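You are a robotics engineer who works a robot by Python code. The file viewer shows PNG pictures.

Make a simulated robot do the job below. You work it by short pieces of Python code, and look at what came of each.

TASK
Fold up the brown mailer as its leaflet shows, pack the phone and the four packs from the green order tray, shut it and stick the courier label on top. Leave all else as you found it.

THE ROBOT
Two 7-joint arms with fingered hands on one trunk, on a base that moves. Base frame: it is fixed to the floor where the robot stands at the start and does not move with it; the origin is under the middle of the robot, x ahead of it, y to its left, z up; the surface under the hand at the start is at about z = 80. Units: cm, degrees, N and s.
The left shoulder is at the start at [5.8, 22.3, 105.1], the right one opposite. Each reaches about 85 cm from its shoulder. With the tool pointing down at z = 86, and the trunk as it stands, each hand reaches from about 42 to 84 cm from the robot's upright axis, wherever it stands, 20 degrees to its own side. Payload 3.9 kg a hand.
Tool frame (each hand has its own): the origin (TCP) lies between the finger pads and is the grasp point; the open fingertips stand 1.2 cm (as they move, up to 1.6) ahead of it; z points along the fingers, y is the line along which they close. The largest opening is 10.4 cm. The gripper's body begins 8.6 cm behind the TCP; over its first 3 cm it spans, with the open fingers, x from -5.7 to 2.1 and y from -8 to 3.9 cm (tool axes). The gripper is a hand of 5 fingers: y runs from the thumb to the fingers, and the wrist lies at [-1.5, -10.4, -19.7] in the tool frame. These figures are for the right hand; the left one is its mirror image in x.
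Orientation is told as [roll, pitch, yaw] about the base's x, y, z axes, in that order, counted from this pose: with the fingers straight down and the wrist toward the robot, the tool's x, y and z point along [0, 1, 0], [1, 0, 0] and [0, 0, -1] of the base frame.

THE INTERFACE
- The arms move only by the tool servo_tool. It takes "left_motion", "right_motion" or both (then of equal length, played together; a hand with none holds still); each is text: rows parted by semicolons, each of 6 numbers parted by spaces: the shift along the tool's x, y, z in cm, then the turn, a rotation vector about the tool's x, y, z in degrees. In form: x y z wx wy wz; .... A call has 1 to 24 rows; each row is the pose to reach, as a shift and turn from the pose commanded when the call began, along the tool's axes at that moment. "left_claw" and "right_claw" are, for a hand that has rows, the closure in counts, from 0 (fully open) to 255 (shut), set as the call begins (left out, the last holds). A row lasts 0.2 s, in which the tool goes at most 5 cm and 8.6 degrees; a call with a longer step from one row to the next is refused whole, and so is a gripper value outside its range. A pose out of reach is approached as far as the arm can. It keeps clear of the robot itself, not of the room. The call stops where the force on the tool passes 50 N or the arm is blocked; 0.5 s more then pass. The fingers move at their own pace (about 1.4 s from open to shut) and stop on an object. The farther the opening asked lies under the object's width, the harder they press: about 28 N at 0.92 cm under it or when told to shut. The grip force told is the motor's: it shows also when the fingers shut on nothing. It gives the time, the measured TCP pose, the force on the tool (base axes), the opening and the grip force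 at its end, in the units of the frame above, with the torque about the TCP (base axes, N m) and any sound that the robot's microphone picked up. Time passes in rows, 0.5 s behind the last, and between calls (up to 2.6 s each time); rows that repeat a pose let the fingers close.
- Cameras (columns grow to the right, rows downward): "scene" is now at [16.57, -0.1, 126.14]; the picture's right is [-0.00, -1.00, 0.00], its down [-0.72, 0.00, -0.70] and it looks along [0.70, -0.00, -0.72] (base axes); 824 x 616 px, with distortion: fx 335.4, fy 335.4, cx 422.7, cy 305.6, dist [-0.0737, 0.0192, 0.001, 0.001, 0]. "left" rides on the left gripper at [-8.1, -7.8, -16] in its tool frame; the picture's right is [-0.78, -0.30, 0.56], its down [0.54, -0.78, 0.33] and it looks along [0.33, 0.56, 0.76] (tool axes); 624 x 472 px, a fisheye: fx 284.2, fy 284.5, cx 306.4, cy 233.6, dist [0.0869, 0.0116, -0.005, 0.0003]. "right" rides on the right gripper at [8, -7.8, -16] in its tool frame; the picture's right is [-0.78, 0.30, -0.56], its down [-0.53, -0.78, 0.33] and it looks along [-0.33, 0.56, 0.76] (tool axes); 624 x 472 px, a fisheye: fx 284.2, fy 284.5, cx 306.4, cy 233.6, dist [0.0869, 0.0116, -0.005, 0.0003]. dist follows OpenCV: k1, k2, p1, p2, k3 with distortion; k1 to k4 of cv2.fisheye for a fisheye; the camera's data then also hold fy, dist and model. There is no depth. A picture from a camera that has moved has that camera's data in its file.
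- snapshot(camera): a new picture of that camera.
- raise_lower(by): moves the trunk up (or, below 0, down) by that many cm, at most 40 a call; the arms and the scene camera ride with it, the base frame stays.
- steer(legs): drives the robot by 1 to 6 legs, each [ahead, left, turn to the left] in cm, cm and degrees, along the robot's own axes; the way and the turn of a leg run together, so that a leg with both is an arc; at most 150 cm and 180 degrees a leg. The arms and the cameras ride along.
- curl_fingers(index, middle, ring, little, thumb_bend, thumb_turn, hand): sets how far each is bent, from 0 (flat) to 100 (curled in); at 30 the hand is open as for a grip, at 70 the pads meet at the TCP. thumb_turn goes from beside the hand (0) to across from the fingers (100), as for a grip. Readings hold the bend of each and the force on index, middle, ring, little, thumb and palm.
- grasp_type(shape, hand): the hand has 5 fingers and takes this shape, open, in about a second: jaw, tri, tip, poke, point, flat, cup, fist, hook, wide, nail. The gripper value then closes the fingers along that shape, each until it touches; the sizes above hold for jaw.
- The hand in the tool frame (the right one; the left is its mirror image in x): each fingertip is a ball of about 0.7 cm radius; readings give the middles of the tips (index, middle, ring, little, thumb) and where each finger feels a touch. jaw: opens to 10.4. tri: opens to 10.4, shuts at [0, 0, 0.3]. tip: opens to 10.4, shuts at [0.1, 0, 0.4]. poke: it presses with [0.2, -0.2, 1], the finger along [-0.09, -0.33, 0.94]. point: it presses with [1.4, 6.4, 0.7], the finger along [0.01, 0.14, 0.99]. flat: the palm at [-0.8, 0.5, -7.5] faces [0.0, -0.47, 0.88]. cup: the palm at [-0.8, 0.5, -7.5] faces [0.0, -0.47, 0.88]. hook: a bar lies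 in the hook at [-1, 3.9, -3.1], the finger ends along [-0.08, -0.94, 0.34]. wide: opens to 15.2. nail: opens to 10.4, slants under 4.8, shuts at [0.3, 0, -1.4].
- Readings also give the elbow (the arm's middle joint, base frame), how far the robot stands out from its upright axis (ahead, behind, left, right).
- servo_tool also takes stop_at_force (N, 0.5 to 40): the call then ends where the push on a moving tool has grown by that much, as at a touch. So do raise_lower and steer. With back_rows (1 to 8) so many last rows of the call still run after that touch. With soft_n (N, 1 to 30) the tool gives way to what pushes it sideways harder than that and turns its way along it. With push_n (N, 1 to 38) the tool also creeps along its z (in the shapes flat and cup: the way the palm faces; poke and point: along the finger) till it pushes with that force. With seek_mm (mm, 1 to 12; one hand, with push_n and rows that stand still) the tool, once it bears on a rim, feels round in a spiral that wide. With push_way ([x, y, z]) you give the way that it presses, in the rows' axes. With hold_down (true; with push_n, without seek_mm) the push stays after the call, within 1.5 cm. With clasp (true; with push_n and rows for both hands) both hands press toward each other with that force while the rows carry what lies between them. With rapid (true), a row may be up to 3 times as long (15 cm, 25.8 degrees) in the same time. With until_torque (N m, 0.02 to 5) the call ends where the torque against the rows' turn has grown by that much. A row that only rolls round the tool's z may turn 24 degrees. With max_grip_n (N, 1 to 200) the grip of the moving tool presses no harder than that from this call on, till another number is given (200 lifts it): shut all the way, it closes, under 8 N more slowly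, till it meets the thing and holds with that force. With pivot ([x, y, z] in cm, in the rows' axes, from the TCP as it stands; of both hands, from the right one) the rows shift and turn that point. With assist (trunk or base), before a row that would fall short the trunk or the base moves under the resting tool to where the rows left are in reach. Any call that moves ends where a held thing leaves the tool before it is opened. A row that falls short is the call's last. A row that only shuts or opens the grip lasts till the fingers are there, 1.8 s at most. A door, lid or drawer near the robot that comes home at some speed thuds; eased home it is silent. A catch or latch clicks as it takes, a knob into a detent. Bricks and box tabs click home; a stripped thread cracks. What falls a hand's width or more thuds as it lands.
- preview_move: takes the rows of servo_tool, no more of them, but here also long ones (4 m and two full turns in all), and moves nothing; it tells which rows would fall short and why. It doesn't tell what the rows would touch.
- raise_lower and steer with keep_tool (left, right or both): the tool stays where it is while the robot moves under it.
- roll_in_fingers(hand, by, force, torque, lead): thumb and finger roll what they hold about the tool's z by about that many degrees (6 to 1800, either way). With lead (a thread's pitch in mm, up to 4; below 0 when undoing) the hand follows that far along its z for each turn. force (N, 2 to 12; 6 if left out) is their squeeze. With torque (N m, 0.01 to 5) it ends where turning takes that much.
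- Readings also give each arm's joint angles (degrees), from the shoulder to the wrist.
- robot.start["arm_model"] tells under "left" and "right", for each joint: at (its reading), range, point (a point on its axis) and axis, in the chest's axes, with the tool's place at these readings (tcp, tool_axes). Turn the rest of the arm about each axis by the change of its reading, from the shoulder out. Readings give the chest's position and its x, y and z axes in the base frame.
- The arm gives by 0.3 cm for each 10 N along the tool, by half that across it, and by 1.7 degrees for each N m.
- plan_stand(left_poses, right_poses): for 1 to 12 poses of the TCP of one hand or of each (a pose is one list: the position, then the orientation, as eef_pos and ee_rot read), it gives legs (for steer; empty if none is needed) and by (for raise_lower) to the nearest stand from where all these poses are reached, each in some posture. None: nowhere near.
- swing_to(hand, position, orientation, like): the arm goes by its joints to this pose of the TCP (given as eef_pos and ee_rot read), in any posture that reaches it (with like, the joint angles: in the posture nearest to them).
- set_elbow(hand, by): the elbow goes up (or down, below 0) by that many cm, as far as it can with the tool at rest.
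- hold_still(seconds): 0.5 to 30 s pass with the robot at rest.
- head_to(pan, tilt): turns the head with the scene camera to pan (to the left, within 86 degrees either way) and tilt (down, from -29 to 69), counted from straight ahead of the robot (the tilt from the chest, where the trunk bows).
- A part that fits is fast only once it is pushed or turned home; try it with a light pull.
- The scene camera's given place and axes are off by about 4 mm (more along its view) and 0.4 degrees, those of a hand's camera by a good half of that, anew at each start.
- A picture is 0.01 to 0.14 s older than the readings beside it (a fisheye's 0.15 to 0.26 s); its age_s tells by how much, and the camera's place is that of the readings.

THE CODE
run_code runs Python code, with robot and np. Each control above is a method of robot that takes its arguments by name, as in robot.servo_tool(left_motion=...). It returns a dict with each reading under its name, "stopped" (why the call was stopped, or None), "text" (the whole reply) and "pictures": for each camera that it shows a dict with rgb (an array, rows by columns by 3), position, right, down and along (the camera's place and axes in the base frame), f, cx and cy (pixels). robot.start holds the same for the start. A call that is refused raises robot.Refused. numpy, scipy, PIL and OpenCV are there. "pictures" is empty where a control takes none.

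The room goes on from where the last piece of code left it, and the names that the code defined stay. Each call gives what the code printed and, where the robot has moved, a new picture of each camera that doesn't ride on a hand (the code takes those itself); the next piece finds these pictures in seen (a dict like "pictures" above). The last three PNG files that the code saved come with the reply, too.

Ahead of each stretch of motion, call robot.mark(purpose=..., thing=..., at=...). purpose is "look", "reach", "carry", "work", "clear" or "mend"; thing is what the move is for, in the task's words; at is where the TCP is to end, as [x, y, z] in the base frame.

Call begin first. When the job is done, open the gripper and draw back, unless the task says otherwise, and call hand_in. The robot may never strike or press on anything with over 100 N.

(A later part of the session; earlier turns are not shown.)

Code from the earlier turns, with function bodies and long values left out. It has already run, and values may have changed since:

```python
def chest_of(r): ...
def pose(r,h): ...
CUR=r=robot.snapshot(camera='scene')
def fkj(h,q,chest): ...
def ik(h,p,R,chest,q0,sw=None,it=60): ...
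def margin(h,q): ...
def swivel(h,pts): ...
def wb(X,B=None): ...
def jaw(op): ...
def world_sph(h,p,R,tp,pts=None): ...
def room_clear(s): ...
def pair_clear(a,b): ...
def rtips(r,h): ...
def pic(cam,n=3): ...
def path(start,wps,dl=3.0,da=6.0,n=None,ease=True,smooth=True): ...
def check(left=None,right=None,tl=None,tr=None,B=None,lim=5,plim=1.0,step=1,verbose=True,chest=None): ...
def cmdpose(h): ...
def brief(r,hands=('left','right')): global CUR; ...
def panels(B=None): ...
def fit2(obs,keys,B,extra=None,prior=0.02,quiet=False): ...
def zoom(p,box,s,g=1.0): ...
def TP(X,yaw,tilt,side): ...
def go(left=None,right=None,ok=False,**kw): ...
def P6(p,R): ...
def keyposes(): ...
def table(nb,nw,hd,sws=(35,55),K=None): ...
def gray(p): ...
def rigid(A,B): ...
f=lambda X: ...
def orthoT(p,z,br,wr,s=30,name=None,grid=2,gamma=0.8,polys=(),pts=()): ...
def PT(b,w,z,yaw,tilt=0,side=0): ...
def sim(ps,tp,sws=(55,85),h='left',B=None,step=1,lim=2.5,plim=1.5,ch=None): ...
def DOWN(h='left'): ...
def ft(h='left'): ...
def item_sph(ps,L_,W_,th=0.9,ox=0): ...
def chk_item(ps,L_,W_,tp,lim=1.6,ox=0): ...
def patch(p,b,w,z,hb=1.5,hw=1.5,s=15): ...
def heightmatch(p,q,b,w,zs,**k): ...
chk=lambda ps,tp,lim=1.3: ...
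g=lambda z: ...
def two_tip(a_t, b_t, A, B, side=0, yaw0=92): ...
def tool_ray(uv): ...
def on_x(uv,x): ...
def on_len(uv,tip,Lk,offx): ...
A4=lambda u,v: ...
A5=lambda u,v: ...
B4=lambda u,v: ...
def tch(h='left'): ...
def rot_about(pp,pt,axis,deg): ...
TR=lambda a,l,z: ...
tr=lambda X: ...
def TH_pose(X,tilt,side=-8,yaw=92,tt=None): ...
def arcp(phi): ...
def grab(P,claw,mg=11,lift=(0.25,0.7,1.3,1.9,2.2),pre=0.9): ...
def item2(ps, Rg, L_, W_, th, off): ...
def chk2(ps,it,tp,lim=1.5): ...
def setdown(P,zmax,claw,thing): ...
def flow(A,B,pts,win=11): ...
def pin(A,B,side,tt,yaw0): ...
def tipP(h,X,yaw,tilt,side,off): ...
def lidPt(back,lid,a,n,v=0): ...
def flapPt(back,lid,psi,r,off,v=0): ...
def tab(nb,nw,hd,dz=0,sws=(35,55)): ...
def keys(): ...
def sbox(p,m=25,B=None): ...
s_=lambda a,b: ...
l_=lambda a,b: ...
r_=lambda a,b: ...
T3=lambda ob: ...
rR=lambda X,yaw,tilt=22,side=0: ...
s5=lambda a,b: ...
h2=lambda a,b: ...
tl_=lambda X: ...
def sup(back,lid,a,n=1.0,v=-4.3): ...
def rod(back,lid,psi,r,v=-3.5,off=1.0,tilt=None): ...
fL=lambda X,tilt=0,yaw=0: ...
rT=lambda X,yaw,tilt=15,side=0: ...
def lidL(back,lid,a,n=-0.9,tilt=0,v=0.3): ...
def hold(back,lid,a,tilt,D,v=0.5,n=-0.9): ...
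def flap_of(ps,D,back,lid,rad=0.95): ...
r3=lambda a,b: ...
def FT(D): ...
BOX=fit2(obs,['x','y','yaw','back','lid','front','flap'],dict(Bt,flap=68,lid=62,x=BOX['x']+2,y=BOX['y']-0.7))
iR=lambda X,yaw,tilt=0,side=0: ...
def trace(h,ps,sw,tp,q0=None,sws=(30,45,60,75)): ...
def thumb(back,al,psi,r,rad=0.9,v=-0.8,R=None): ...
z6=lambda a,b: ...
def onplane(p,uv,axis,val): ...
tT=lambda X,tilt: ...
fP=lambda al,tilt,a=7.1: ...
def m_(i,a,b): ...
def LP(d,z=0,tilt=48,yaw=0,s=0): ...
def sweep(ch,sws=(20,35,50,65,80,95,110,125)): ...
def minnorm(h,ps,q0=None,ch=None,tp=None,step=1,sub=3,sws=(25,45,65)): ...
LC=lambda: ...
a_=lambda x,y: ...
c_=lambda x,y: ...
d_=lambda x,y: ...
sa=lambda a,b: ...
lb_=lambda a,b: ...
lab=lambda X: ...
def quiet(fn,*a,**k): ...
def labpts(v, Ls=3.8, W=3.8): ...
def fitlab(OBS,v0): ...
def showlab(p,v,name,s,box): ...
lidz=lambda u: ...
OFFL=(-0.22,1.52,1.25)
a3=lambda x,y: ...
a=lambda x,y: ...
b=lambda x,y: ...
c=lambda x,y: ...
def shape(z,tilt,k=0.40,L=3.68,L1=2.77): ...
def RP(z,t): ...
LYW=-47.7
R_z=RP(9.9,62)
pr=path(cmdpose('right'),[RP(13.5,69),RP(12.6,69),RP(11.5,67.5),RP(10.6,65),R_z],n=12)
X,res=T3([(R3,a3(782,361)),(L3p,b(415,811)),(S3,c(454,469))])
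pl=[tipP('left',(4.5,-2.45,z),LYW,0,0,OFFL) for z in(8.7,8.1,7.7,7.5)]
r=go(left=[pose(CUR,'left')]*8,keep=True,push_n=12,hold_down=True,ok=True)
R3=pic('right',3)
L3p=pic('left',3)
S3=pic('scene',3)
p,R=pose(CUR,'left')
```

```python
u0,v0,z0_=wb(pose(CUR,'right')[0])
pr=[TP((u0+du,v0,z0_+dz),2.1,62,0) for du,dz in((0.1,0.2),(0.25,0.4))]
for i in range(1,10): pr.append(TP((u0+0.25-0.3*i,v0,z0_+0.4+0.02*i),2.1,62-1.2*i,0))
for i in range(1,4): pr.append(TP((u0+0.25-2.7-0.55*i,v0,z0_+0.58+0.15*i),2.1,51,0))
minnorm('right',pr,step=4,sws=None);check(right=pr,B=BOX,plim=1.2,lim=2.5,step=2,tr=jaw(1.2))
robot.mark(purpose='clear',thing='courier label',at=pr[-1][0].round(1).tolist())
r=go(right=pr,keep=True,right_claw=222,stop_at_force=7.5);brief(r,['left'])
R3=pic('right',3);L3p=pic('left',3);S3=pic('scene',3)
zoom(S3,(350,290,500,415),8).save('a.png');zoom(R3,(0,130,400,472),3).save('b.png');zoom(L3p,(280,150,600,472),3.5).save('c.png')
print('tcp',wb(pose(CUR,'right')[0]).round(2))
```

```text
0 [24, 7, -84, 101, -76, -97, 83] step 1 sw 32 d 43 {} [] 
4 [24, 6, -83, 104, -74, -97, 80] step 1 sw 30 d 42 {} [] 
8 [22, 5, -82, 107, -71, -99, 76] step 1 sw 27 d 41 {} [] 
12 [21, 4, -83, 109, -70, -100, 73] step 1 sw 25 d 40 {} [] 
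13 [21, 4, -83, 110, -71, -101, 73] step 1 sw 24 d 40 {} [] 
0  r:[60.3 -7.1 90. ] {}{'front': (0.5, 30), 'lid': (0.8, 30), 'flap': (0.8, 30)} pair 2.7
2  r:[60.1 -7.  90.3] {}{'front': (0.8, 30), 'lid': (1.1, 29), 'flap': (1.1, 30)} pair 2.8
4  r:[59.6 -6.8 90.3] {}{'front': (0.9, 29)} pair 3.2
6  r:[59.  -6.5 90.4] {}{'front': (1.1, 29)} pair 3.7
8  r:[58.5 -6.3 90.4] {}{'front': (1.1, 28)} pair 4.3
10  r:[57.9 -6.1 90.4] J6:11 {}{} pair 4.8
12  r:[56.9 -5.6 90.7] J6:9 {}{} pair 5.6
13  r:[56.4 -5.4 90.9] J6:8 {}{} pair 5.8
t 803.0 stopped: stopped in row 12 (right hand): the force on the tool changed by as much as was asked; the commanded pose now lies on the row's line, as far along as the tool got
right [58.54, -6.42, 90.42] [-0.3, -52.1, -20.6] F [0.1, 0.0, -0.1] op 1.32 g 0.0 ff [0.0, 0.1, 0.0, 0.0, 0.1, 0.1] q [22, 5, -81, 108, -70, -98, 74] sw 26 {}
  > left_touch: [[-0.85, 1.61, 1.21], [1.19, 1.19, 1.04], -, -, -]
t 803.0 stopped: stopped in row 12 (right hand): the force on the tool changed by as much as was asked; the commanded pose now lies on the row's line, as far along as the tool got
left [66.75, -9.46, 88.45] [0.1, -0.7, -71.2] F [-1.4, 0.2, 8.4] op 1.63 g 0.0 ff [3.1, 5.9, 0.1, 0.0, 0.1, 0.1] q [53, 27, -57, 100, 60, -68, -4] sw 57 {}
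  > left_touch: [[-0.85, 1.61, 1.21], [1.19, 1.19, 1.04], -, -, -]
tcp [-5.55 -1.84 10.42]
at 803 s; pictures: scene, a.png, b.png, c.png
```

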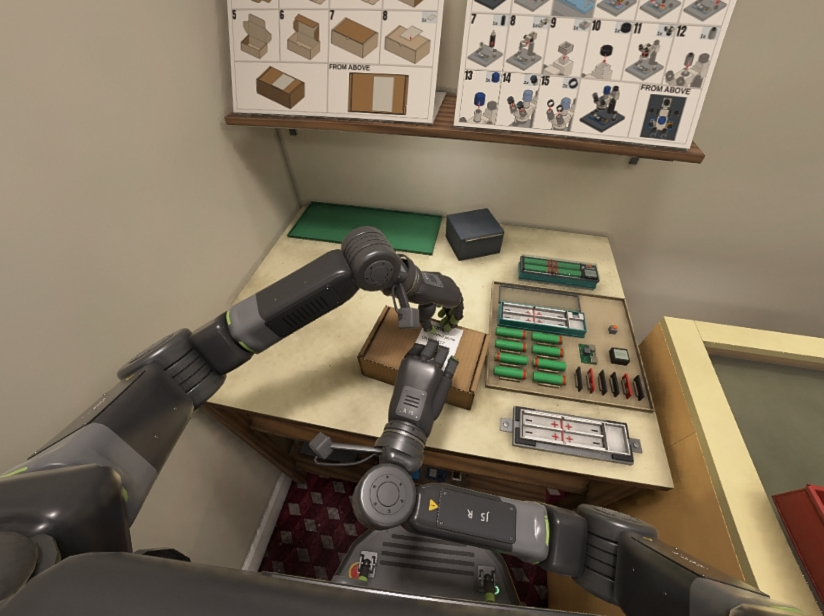

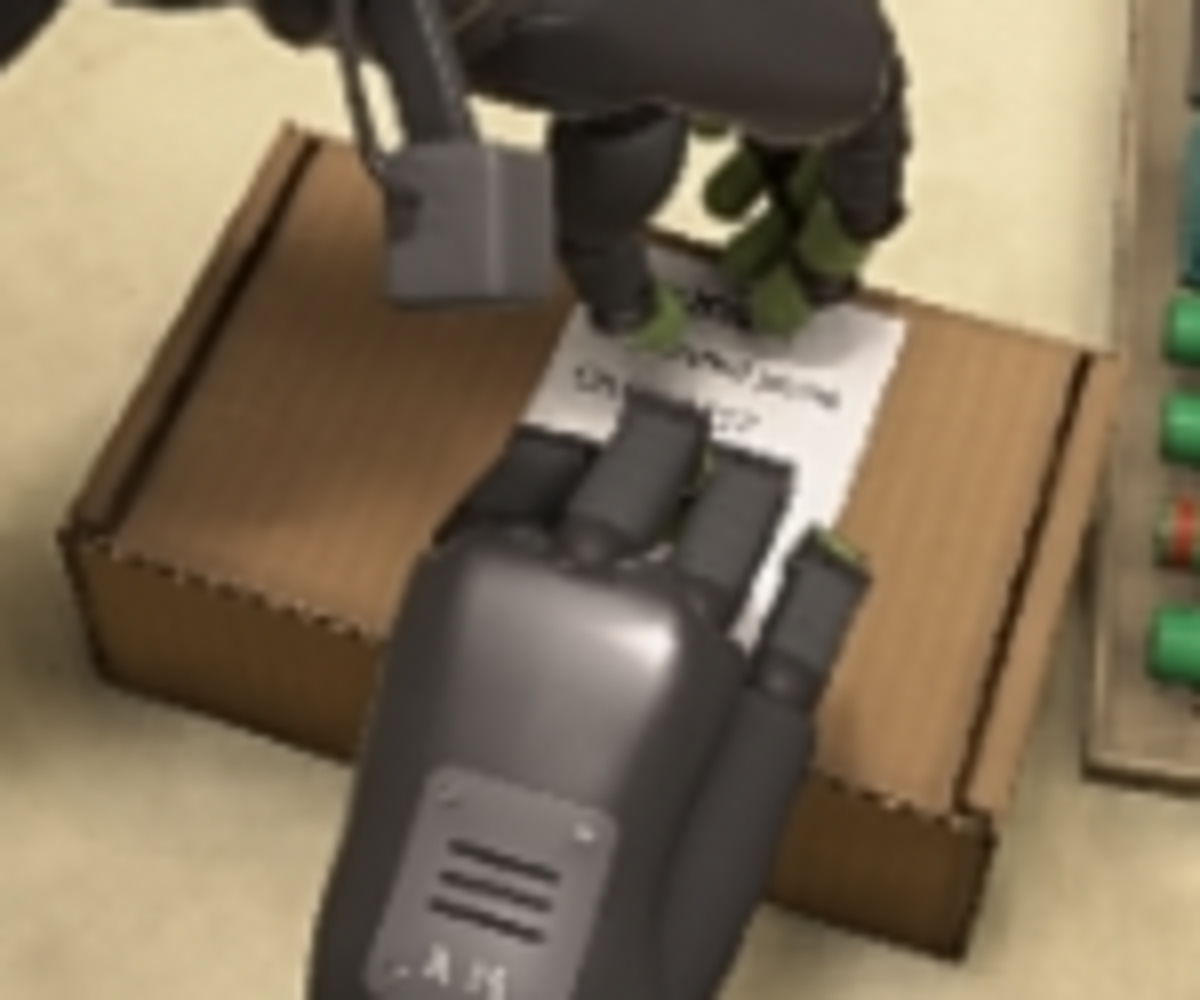

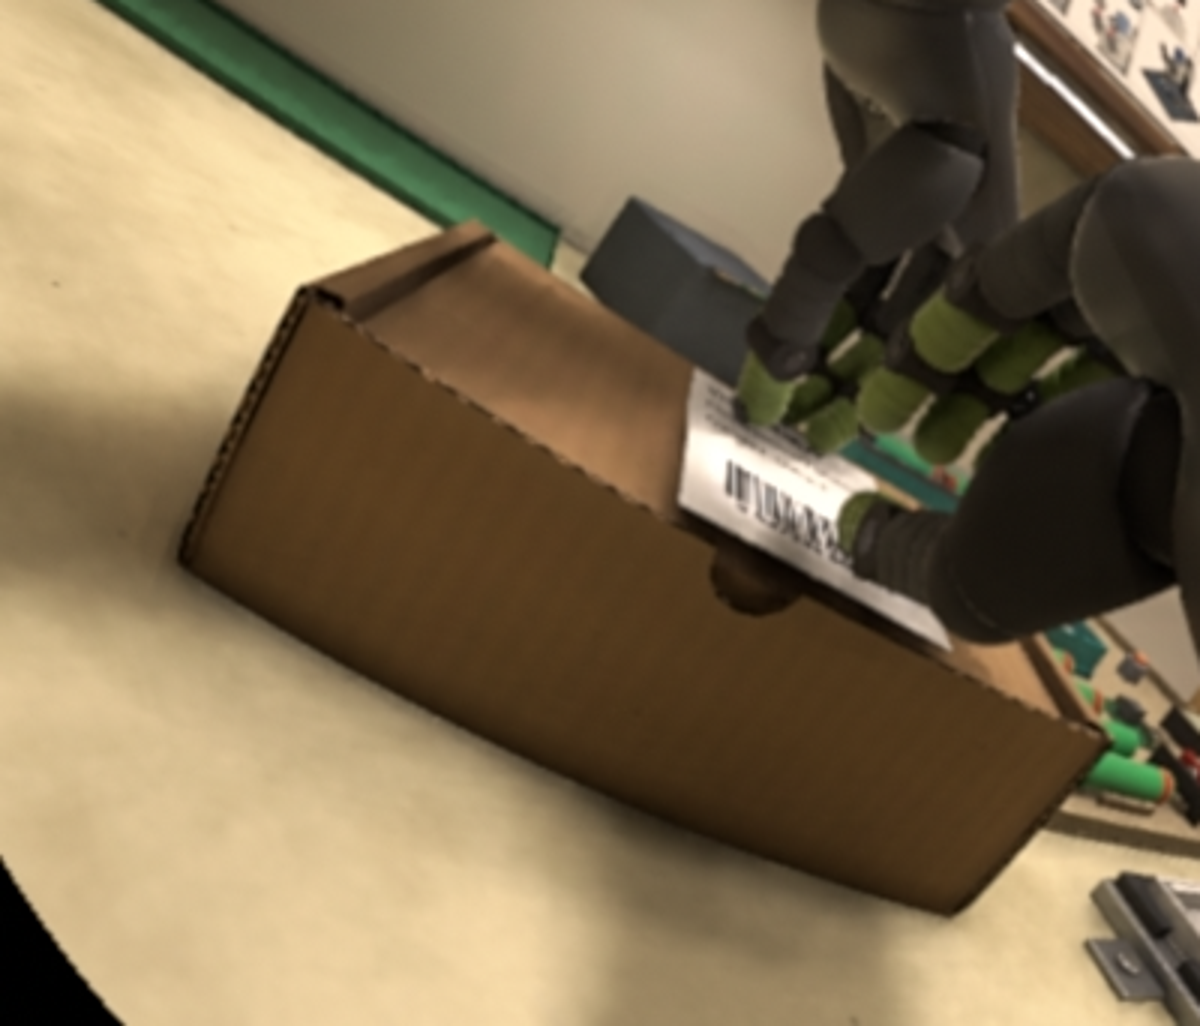

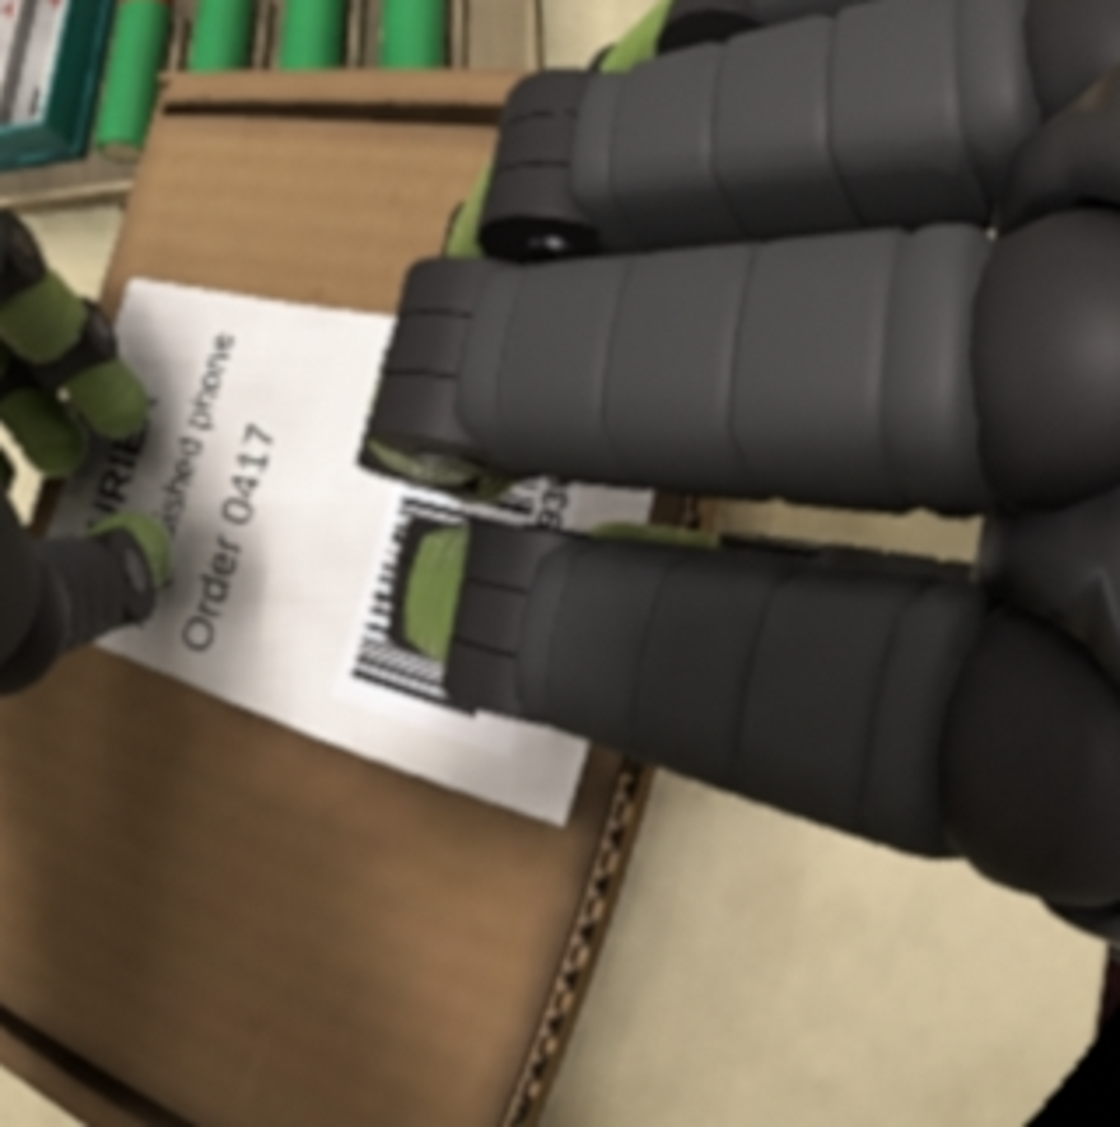

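```python
B_old=dict(BOX)
obs=[(S3,c(102,680),'base',3),(S3,c(961,961),'base',0),(R3,a3(180,560),'base',3),(R3,a3(952,916),'base',0),
 (S3,c(68,540),'front',2),(S3,c(988,825),'front',3),(R3,a3(310,288),'front',2),(R3,a3(1106,738),'front',3),
 (S3,c(322,145),'lid',1),(S3,c(1078,354),'lid',0),(L3p,b(160,115),'lid',0),(R3,a3(497,238),'lid',1)]
BOX.update(fit2(obs,['x','y','yaw'],BOX,prior=0.001));print('moved',np.round([BOX[k]-B_old[k] for k in('x','y','yaw')],2))
for k,ob in {'NL':[(R3,a3(678,500)),(L3p,b(564,826))],'FR':[(L3p,b(131,279)),(S3,c(906,321))],'NR':[(R3,a3(953,650)),(S3,c(746,652))]}.items():
    X,res=T3(ob);print(k,wb(X).round(2),np.round(res,2))
print('FR',np.round(onplane(L3p,b(131,279),2,7.35),2),'back',np.round(onplane(L3p,b(118,265),2,7.35),2))
def simR(ps,Ls,tp):
    q=np.array(CUR['right_joint angles'],float);ch=chest_of(CUR);p0=fkj('right',q,ch)[:2];mc=99;mj=99;mp=99
    for p_ in ps:
        for pp in path(p0,[p_],n=2,ease=False): q,e,pts=ik('right',pp[0],pp[1],ch,q,None)
        p0=p_;s=world_sph('right',*p_,tp,pts);d=room_clear(s);mc=min(mc,min(d.values()));mj=min(mj,margin('right',q).min());mp=min(mp,pair_clear(Ls[0],s))
        if e>.3: mj=-9
    return round(mc,1),round(mj),round(mp,1),[round(pair_clear(l,s),1) for l in Ls[1:]],q.round().astype(int).tolist(),round(swivel('right',pts))
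def sphL(P):
    q=np.array(CUR['left_joint angles'],float);ch=chest_of(CUR);sw=swivel('left',fkj('left',q,ch)[2]);q,e,pts=ik('left',P[0],P[1],ch,q,sw,it=150);return world_sph('left',*P,rtips(CUR,'left'),pts)
Ls=[sphL(pose(CUR,'left')),sphL(tipP('left',(0.5,-2.5,7.2),-60,0,0,OFFL)),sphL(tipP('left',(-3.3,-2.8,7),-60,0,0,OFFL))]
res=[]
for u in(-8,-3,3):
  for v in(-10,-15,-20):
    for z in(19,25):
      for yw,tl in((5,45),(20,45),(10,30),(25,60),(10,60)):
        end=TP((u,v,z),yw,tl,0);ps=path(pose(CUR,'right'),[TP((-6,-3.5,13.5),3,52,0),end],dl=3.5,da=8)
        o=simR(ps,Ls,jaw(5));res.append((min(o[0],o[1]/3,o[2],min(o[3])),(u,v,z,yw,tl),o))
res.sort(key=lambda x:-x[0])
for x in res[:14]: print(x)
```

```text
{'x': 63.87, 'y': -6.57, 'yaw': -23.03} res [[-0.0, -0.5], [-1.9, 0.4], [-2.1, 0.5], [1.7, 2.7], [0.8, -1.9], [-2.4, -0.7], [1.5, 3.8], [-1.1, 0.8], [-0.0, -1.8], [-0.2, -0.9], [-0.7, 1.5], [2.4, -1.0]]
moved [-0.5   0.31 -0.17]
NL [-5.68  2.    7.33] [0.15 0.15]
FR [ 5.34 -5.77  7.69] [0. 0.]
NR [-4.73 -5.34  7.36] [0.62 0.62]
FR [ 5.6  -5.87  7.35] back [ 6.07 -6.15  7.35]
(2.0, (-8, -10, 19, 5, 45), (4.5, 6, 2.1, [6.8, 5.3], [21, 11, -78, 138, -65, -106, 53], 25))
(1.7, (-3, -10, 19, 5, 45), (2.7, 9, 1.7, [5.3, 2.7], [25, 15, -70, 135, -55, -101, 56], 31))
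(1.3, (-3, -10, 19, 10, 30), (5.0, 4, 1.3, [4.7, 3.6], [26, 10, -58, 140, -34, -107, 45], 27))
(1.1, (3, -10, 19, 10, 30), (3.1, 10, 1.1, [2.8, 2.5], [30, 14, -50, 133, -24, -99, 47], 31))
(0.9, (3, -10, 25, 5, 45), (4.5, 9, 0.9, [3.4, 2.4], [33, 12, -57, 134, -41, -100, 47], 34))
(0.8, (-3, -10, 25, 5, 45), (5.7, 4, 0.8, [7.4, 4.6], [29, 7, -65, 140, -52, -107, 43], 30))
(0.8, (3, -10, 25, 10, 30), (4.7, 7, 0.8, [7.1, 7.0], [35, 6, -44, 135, -22, -108, 36], 26))
(0.6666666666666666, (-8, -10, 25, 10, 60), (2.5, 2, 1.5, [9.1, 7.9], [26, 15, -83, 142, -73, -100, 52], 32))
(0.3333333333333333, (-8, -10, 25, 5, 45), (6.8, 1, 1.2, [8.8, 8.3], [26, 3, -74, 143, -64, -111, 38], 25))
(0.3333333333333333, (3, -15, 25, 10, 30), (3.1, 1, 1.2, [10.3, 10.1], [33, 14, -38, 142, -15, -108, 36], 29))
(0.3, (-3, -10, 25, 10, 60), (0.3, 5, 1.0, [7.5, 5.1], [30, 20, -75, 139, -63, -95, 57], 38))
(0.0, (-8, -10, 19, 10, 30), (6.8, 0, 2.0, [6.1, 4.6], [22, 7, -66, 144, -45, -112, 42], 22))
(-0.2, (3, -10, 19, 5, 45), (1.0, 14, 1.5, [1.4, -0.2], [29, 18, -62, 130, -45, -95, 59], 36))
(-0.3333333333333333, (-3, -10, 25, 10, 30), (5.1, -1, 0.6, [8.8, 7.6], [32, 1, -52, 142, -33, -116, 33], 24))
at 803 s; pictures: none, as the robot has not moved
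```

```python
P=panels(BOX)
for k in P:
    if k in('flap','wingL','wingR','lid'): print(k,[wb(x).round(2).tolist() for x in P[k]])
print(CUR['right_fingertips'])
OFFR=(0.0,-1.41,0.3)
def TH(u,v,z,tl=40,yw=2): return tipP('right',(u,v,z),yw,tl,0,OFFR)
LF=TP((7,10,23),-35,10,0)
pl=path(cmdpose('left'),[tipP('left',(5.6,-1.6,10.5),LYW,0,0,OFFL),TP((6,4,17),-43,5,0),LF],n=14)
pr=[pose(CUR,'right')]*4+path(pose(CUR,'right'),[TH(-3.5,-2,10.4,46),TH(0.0,-2.0,9.3)],n=10)
minnorm('left',pl,step=3,sws=None);q=minnorm('right',pr,step=3,sws=None)
check(left=pl,right=pr,B=BOX,plim=1.0,lim=3,step=1,tl=jaw(6))
pr2=path(pr[-1],[TH(0,-2,7.8),TH(-1.9,-2,9),TH(-3.7,-2,7.6)],n=8);q=minnorm('right',pr2,q0=q,step=2,sws=None)
for end in [TP((-5,-5,23),12,48,0),TP((-2,-6,23),15,48,0),TP((-3,-5,22),10,55,0),TP((0,-7,24),15,45,0)]:
    print(wb(end[0]));minnorm('right',path(pr2[-1],[TH(-3.7,-2,11),end],dl=2.5),q0=q,step=3,sws=None,tp=jaw(10))
```

```text
lid [[6.18, -9.75, 7.45], [6.18, 9.75, 7.45], [-6.16, 9.75, 6.8], [-6.16, -9.75, 6.8]]
flap [[-6.16, -9.25, 6.8], [-6.16, 9.25, 6.8], [-6.08, 9.25, 2.2], [-6.06, 8.8, 1.0], [-6.05, 7.6, 0.5], [-6.05, -7.6, 0.5], [-6.06, -8.8, 1.0], [-6.08, -9.25, 2.2]]
wingL [[6.03, 9.75, 7.44], [5.4, 9.71, 5.1], [3.8, 9.67, 3.02], [1.3, 9.63, 1.08], [-2.99, 9.63, 0.86], [-5.41, 9.75, 6.84]]
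wingR [[6.03, -9.75, 7.44], [5.4, -9.73, 5.1], [3.8, -9.71, 3.02], [1.3, -9.7, 1.08], [-2.99, -9.7, 0.86], [-5.41, -9.75, 6.84]]
[[0.6, 1.3, 0.4], [-1.09, 1.47, 0.36], [-2.7, 1.35, -0.01], [-4.25, 1.66, -1.15], [0.07, -1.42, 0.33]]
0 [53, 27, -57, 99, 60, -69, -4] step 1 sw 57 d 44 {} [] 
3 [57, 28, -55, 100, 63, -72, -4] step 1 sw 57 d 44 {} [] 
6 [58, 32, -51, 101, 67, -72, -4] step 2 sw 56 d 43 {} [] 
9 [60, 36, -46, 102, 69, -72, -3] step 1 sw 56 d 43 {} [] 
12 [60, 38, -44, 102, 70, -72, -2] step 1 sw 55 d 43 {} [] 
13 [61, 39, -43, 102, 71, -72, -1] step 1 sw 55 d 43 {} [] 
0 [22, 5, -81, 108, -70, -98, 75] step 0 sw 26 d 40 {} [] 
3 [22, 5, -81, 108, -70, -98, 75] step 0 sw 26 d 40 {} [] 
6 [23, 4, -78, 110, -65, -98, 71] step 2 sw 27 d 39 {} [] 
9 [24, 4, -73, 111, -58, -96, 69] step 2 sw 27 d 39 {} [] 
12 [25, 4, -69, 110, -53, -95, 68] step 1 sw 28 d 40 {} [] 
13 [25, 4, -69, 109, -52, -94, 68] step 1 sw 28 d 40 {} [] 
0  l:[66.9 -9.4 89. ] {}{'back': (0.4, 0), 'lid': (0.4, 0)} r:[58.5 -6.4 90.4] {}{} pair 4.1
1  l:[67.2 -9.3 90. ] {}{} r:[58.5 -6.4 90.4] {}{} pair 4.5
2  l:[67.5 -9.  91.1] {}{} r:[58.5 -6.4 90.4] {}{} pair 4.9
3  l:[67.9 -8.7 92.3] {}{} r:[58.5 -6.4 90.4] {}{} pair 5.5
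4  l:[68.6 -8.  93.5] {}{} r:[58.8 -6.5 90.7] {}{} pair 6.1
5  l:[69.4 -7.1 94.8] {}{} r:[59.2 -6.7 91. ] {}{} pair 6.9
6  l:[70.4 -6.  96.1] {}{} r:[59.6 -6.9 91.4] {}{} pair 7.9
7  l:[71.2 -4.9 97.4] {}{} r:[60.2 -7.1 91.6] {}{} pair 8.7
8  l:[71.9 -3.9 98.7] {}{} r:[60.9 -7.4 91.6] {}{} pair 9.5
9  l:[72.6 -2.9 99.8] {}{} r:[61.6 -7.8 91.5] {}{} pair 10.3
10  l:[ 73.1  -2.1 100.8] {}{} r:[62.3 -8.1 91.3] {}{} pair 11.1
11  l:[ 73.5  -1.4 101.7] {}{} r:[62.9 -8.3 91. ] {}{} pair 11.7
12  l:[ 73.9  -0.7 102.4] {}{} r:[63.5 -8.5 90.7] {}{} pair 12.3
13  l:[ 7.42e+01 -1.00e-01  1.03e+02] {}{} r:[63.9 -8.7 90.4] {}{} pair 12.9
0 [25, 5, -69, 108, -52, -93, 70] step 1 sw 28 d 40 {} [] 
2 [25, 5, -69, 108, -52, -93, 70] step 0 sw 28 d 40 {} [] 
4 [24, 4, -71, 110, -54, -96, 68] step 1 sw 26 d 39 {} [] 
6 [22, 4, -72, 110, -56, -96, 70] step 1 sw 25 d 39 {} [] 
7 [22, 4, -73, 110, -57, -96, 70] step 1 sw 25 d 40 {} [] 
[-5. -5. 23.]
0 [22, 4, -73, 111, -56, -97, 68] step 2 sw 25 d 39 {} [] 
3 [26, 4, -72, 120, -55, -99, 60] step 4 sw 27 d 35 {} [] 
6 [28, 6, -73, 132, -54, -100, 52] step 3 sw 30 d 29 {} [] 
7 [29, 7, -73, 135, -54, -101, 50] step 3 sw 31 d 28 {} [] 
[-2. -6. 23.]
0 [22, 4, -73, 111, -56, -97, 68] step 2 sw 25 d 39 {} [] 
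3 [26, 5, -72, 121, -54, -98, 60] step 5 sw 28 d 35 {} [] 
6 [30, 11, -69, 134, -48, -95, 53] step 3 sw 33 d 29 {} [] 
7 [30, 13, -68, 136, -46, -95, 52] step 3 sw 34 d 27 {'cab': 3.8} [] 
[-3. -5. 22.]
0 [22, 3, -73, 111, -56, -97, 68] step 2 sw 25 d 39 {} [] 
3 [26, 5, -74, 120, -58, -98, 61] step 4 sw 29 d 35 {} [] 
6 [29, 11, -75, 130, -60, -95, 58] step 2 sw 34 d 30 {} [] 
[-2.32506866e-15 -7.00000000e+00  2.40000000e+01]
0 [22, 3, -73, 112, -56, -98, 68] step 2 sw 25 d 39 {} [] 
3 [27, 5, -70, 122, -52, -99, 58] step 5 sw 28 d 34 {} [] 
6 [31, 11, -63, 135, -41, -96, 50] step 4 sw 33 d 28 {} [] 
7 [32, 13, -61, 137, -38, -95, 49] step 3 sw 35 d 27 {'cab': 3.6} []
at 803 s; pictures: none, as the robot has not moved
```

```python
robot.mark(purpose='clear',thing='courier label',at=LF[0].round(1).tolist())
pl1=path(cmdpose('left'),[tipP('left',(5.4,-1.9,10.0),LYW,0,0,OFFL)],n=3)
r=go(left=pl1,ok=True)
pl=path(cmdpose('left'),[TP((5.5,4,17),-43,5,0),LF],n=11)
pr=[pose(CUR,'right')]*1+path(pose(CUR,'right'),[TH(-3.5,-2,10.4,46),TH(0.0,-2.0,9.3)],n=10)
check(left=pl,right=pr,B=BOX,plim=1.0,lim=3,step=2,tl=jaw(10))
robot.mark(purpose='reach',thing='courier label',at=pr[-1][0].round(1).tolist())
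r=go(left=pl,right=pr,left_claw=0)
R3=pic('right',4);L3p=pic('left',4);S3=pic('scene',4)
zoom(S3,(350,290,500,415),8).save('a.png');zoom(R3,(0,130,400,472),3).save('b.png');zoom(L3p,(0,0,624,472),2).save('c.png')
```

```text
t 804.8 stopped: None
left [67.54, -8.84, 91.04] [-0.2, 0.4, -70.7] F [-0.4, 0.1, 0.5] op 1.72 g 0.0 ff [0.0, 0.1, 0.1, 0.0, 0.0, 0.0] q [56, 27, -56, 100, 62, -72, -3] sw 57 {}
0  l:[67.9 -8.4 91.8] {}{} r:[58.6 -6.4 90.4] {}{} pair 5.4
2  l:[68.9 -7.2 93.9] {}{} r:[59.2 -6.7 91.1] {}{} pair 6.3
4  l:[70.3 -5.3 96.6] {}{} r:[60.3 -7.2 91.6] {}{} pair 8.0
6  l:[71.9 -3.2 99.4] {}{} r:[61.7 -7.8 91.5] {}{} pair 10.2
8  l:[ 73.3  -1.4 101.6] {}{} r:[63.  -8.3 91. ] {}{} pair 12.1
10  l:[ 7.42e+01 -1.00e-01  1.03e+02] {}{} r:[63.9 -8.7 90.4] {}{} pair 13.5
t 807.5 stopped: None
left [74.42, -0.23, 103.2] [-0.1, -10.3, -58.1] F [-0.8, -0.1, 0.3] op 9.89 g 0.1 ff [0.0, 0.0, 0.0, 0.1, 0.1, 0.1] q [60, 39, -42, 102, 70, -72, -1] sw 55 {}
right [63.95, -8.62, 90.55] [0.0, -40.2, -20.9] F [0.2, -0.6, 0.8] op 1.32 g 0.0 ff [0.0, 0.1, 0.0, 0.1, 0.0, 0.0] q [25, 4, -69, 110, -52, -94, 68] sw 28 {}
at 808 s; pictures: scene, a.png, b.png, c.png
```

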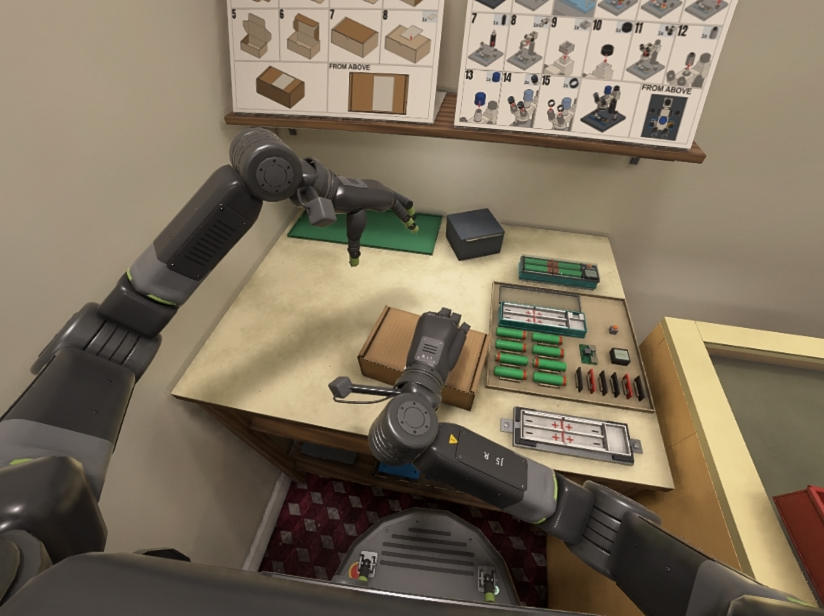

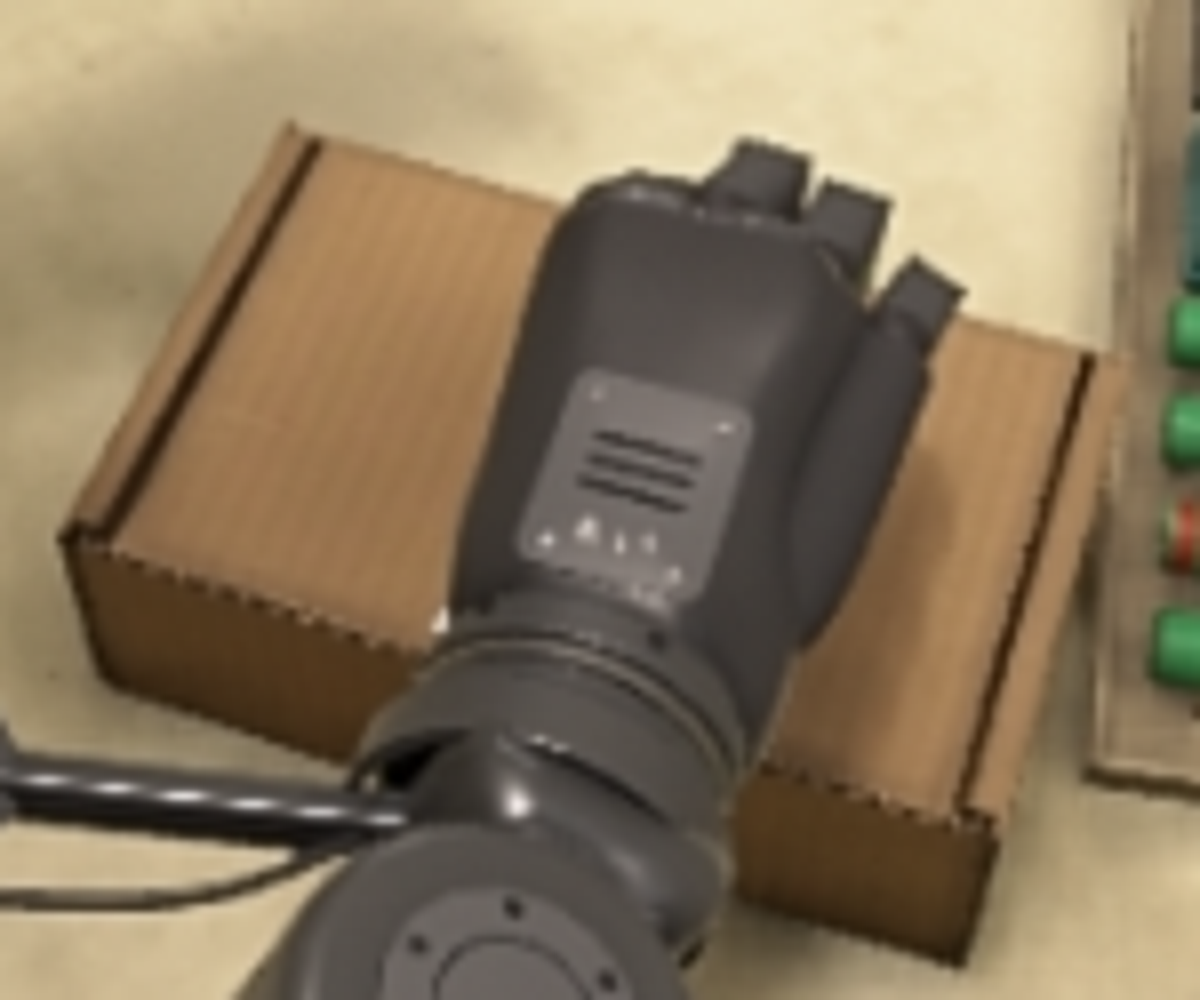

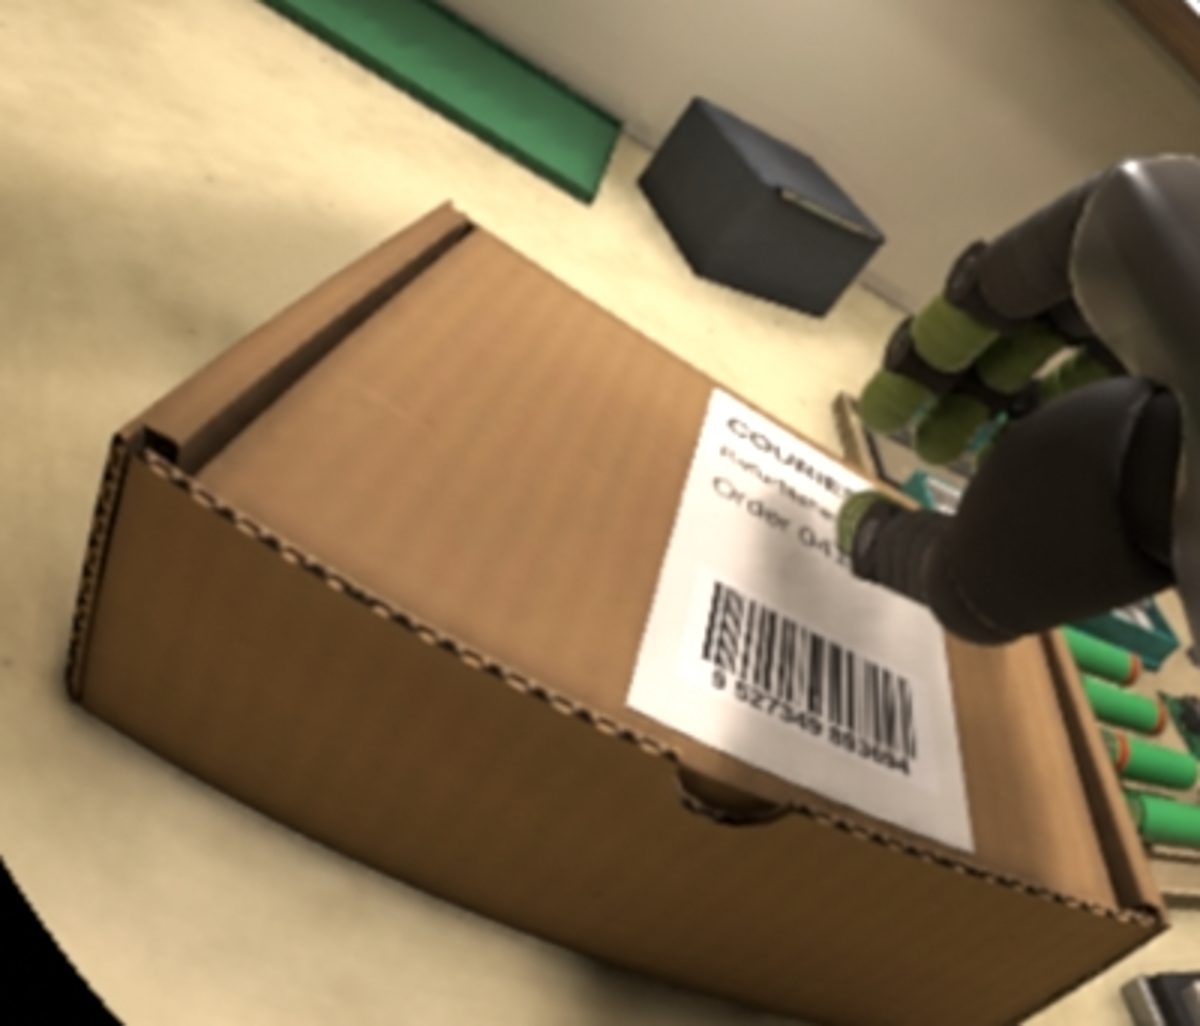

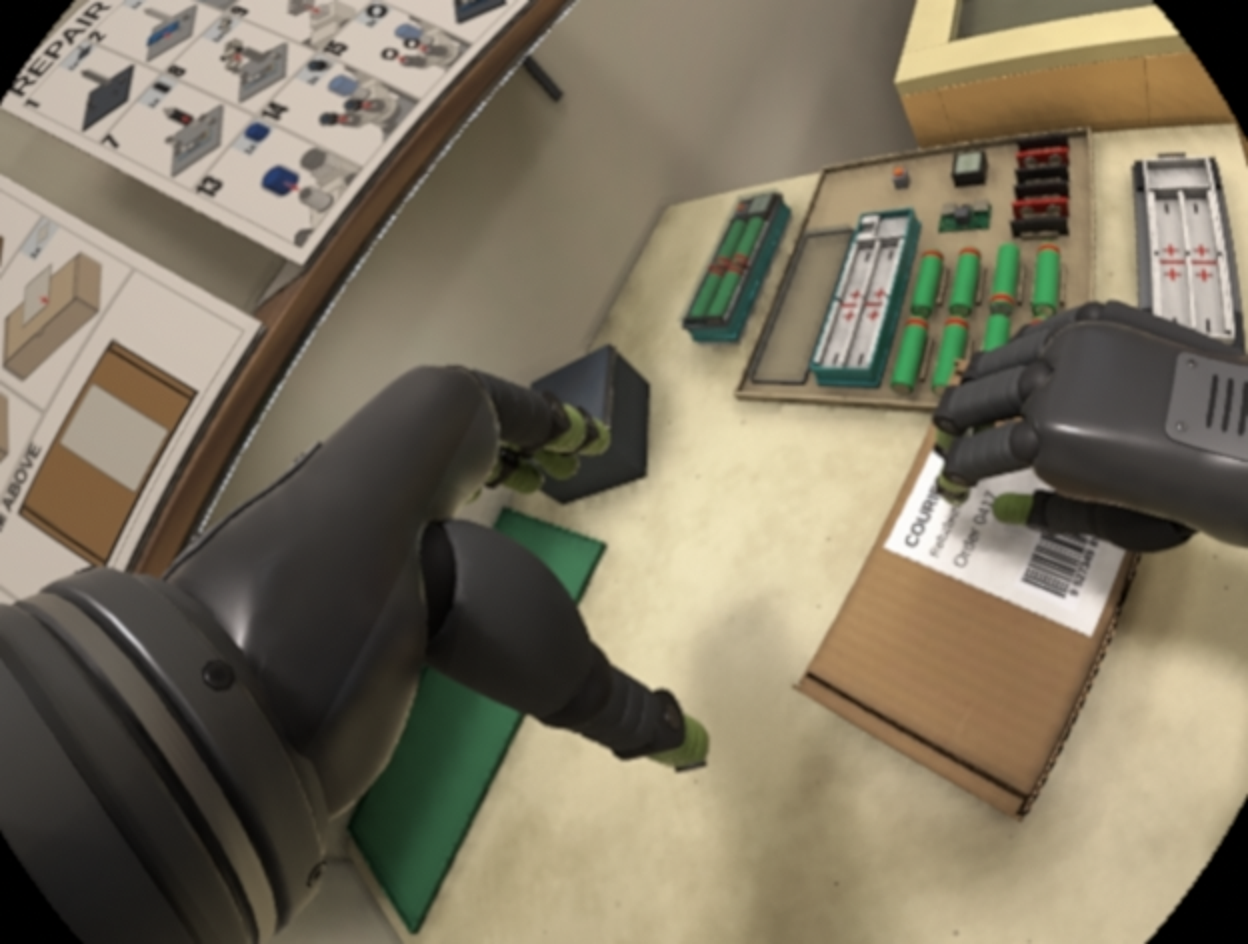

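```python
def pressdown(N,n=6):
    p,R=pose(CUR,'right');w=(R.T@[0,0,-1.]).round(3).tolist()
    r=go(right=[(p,R)]*n,keep=True,push_n=N,push_way=w,ok=True)
    p,R=pose(CUR,'right');print('thumb',wb(p+R@np.array(CUR['right_fingertips'][4])).round(2));return r
robot.mark(purpose='work',thing='courier label',at=TH(0,-2,7.9)[0].round(1).tolist())
r=go(right=[TH(0.1,-2,z) for z in(8.8,8.4,8.15)],stop_at_force=5)
r=pressdown(9)
R3=pic('right',3);L3p=pic('left',3)
zoom(R3,(0,130,400,472),3).save('a.png');zoom(L3p,(380,170,624,420),4).save('b.png')
```

```text
t 808.5 stopped: None
right [63.85, -8.77, 89.32] [-0.3, -39.5, -20.7] F [-0.4, -0.5, 1.1] op 1.34 g 0.0 ff [0.0, 0.1, 0.0, 0.0, 1.1, 0.1] q [24, 5, -69, 108, -52, -93, 69] sw 27 {}
  > right_touch: [-, -, -, -, [0.4, -1.66, 1.16]]
t 810.3 stopped: None
right [63.89, -8.59, 88.95] [0.0, -39.8, -20.9] F [-1.99, 0.13, 6.8] op 1.25 g 0.0 ff [0.0, 0.0, 0.1, 0.0, 10.7, 0.0] q [24, 5, -69, 108, -53, -93, 70] sw 27 {}
  > right_touch: [-, -, -, -, [0.36, -1.34, 1.19]]
thumb [ 0.11 -1.88  8.04]
at 810 s; pictures: scene, a.png, b.png
```

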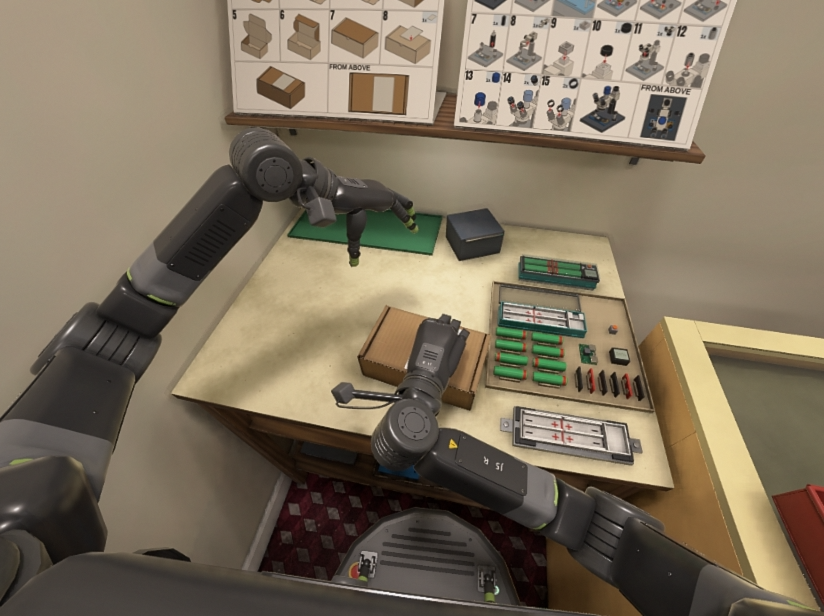

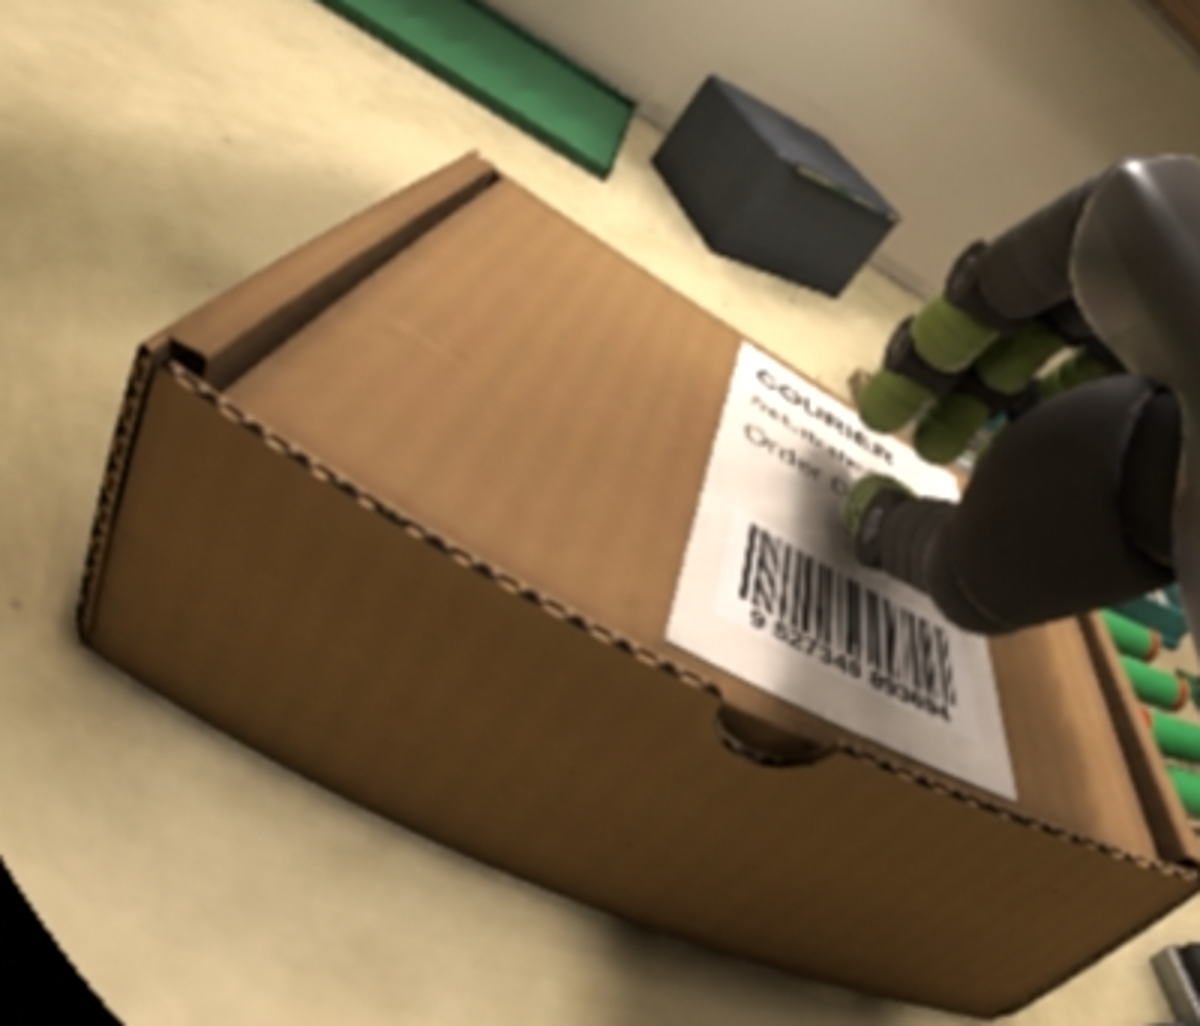

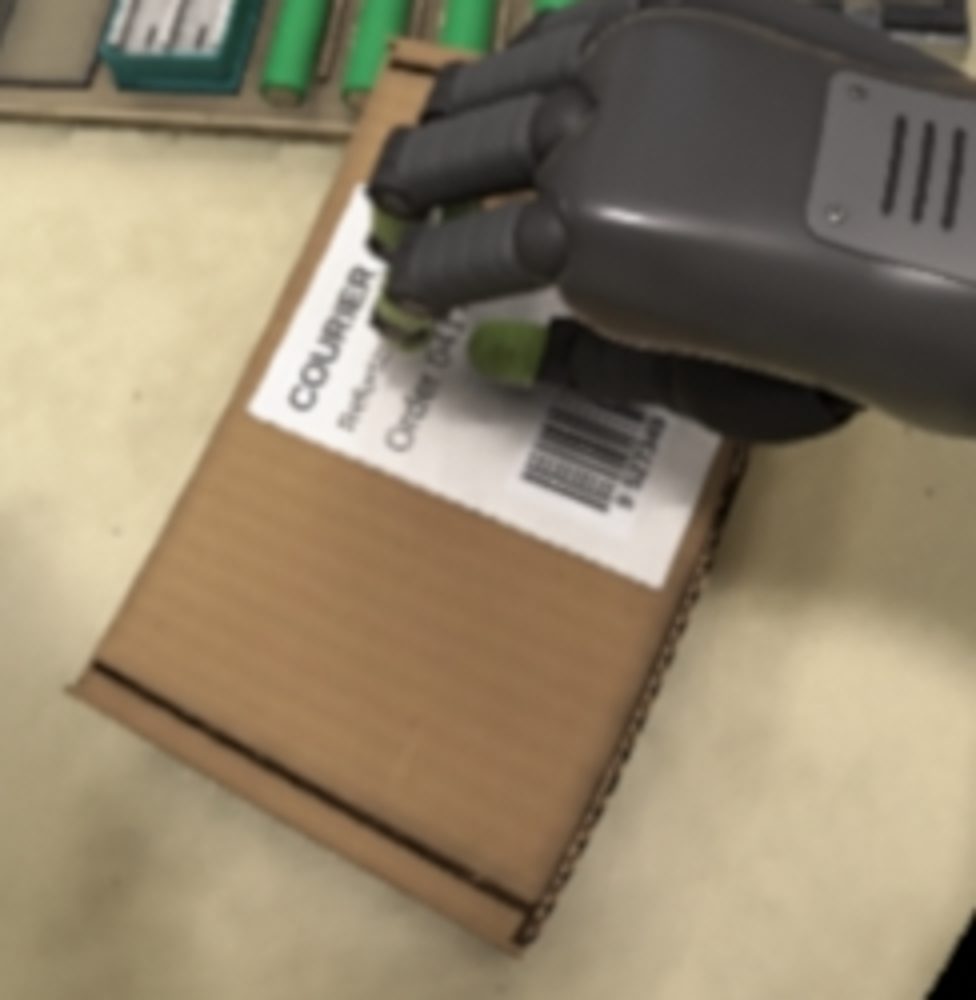

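```python
pr=[TH(0.05,-1.9,8.6),TH(-0.8,-1.9,9.1,39),TH(-2.2,-1.9,9.1,37.5),TH(-3.3,-1.9,8.8,36),TH(-3.6,-1.9,8.35,36),TH(-3.6,-1.9,8.05,36)]
minnorm('right',pr,step=2,sws=None);check(right=pr,B=BOX,plim=1.0,lim=3,step=1)
robot.mark(purpose='work',thing='courier label',at=TH(-3.6,-1.9,7.8,36)[0].round(1).tolist())
r=go(right=pr,ok=True)
r=pressdown(8,7)
R3=pic('right',3);L3p=pic('left',3)
zoom(R3,(0,130,400,472),3).save('a.png');zoom(L3p,(380,170,624,420),4).save('b.png')
```

```text
0 [25, 5, -69, 108, -52, -93, 69] step 1 sw 27 d 40 {} [] 
2 [23, 3, -69, 111, -52, -96, 66] step 2 sw 25 d 39 {} [] 
4 [22, 3, -70, 112, -52, -97, 66] step 1 sw 24 d 39 {} [] 
5 [22, 3, -70, 112, -53, -97, 67] step 0 sw 24 d 39 {} [] 
0  r:[64.  -8.7 89.7] {}{'lid': (0.8, 28)} pair 13.9
1  r:[63.2 -8.3 90.2] {}{} pair 14.0
2  r:[62.  -7.8 90.2] {}{} pair 14.3
3  r:[61.  -7.4 89.9] {}{} pair 14.7
4  r:[60.7 -7.3 89.4] {}{'lid': (0.8, 28)} pair 14.9
5  r:[60.7 -7.3 89.1] {}{'lid': (0.5, 28)} pair 15.0
t 812.0 stopped: None
right [60.68, -7.55, 89.09] [-0.2, -35.6, -20.8] F [-0.2, 0.8, 0.7] op 1.44 g 0.0 ff [0.0, 0.1, 0.0, 0.0, 0.9, 0.0] q [21, 3, -70, 112, -53, -97, 66] sw 23 {}
  > right_touch: [-, -, -, -, [0.35, -1.68, 1.25]]
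t 813.9 stopped: None
right [60.53, -7.4, 88.88] [0.2, -35.8, -21.0] F [-1.53, 0.14, 6.5] op 1.35 g 0.1 ff [0.0, 0.0, 0.0, 0.0, 10.0, 0.0] q [21, 3, -70, 112, -53, -96, 67] sw 22 {}
  > right_touch: [-, -, -, -, [0.41, -1.36, 1.15]]
thumb [-3.66 -2.11  7.97]
at 814 s; pictures: scene, a.png, b.png
```

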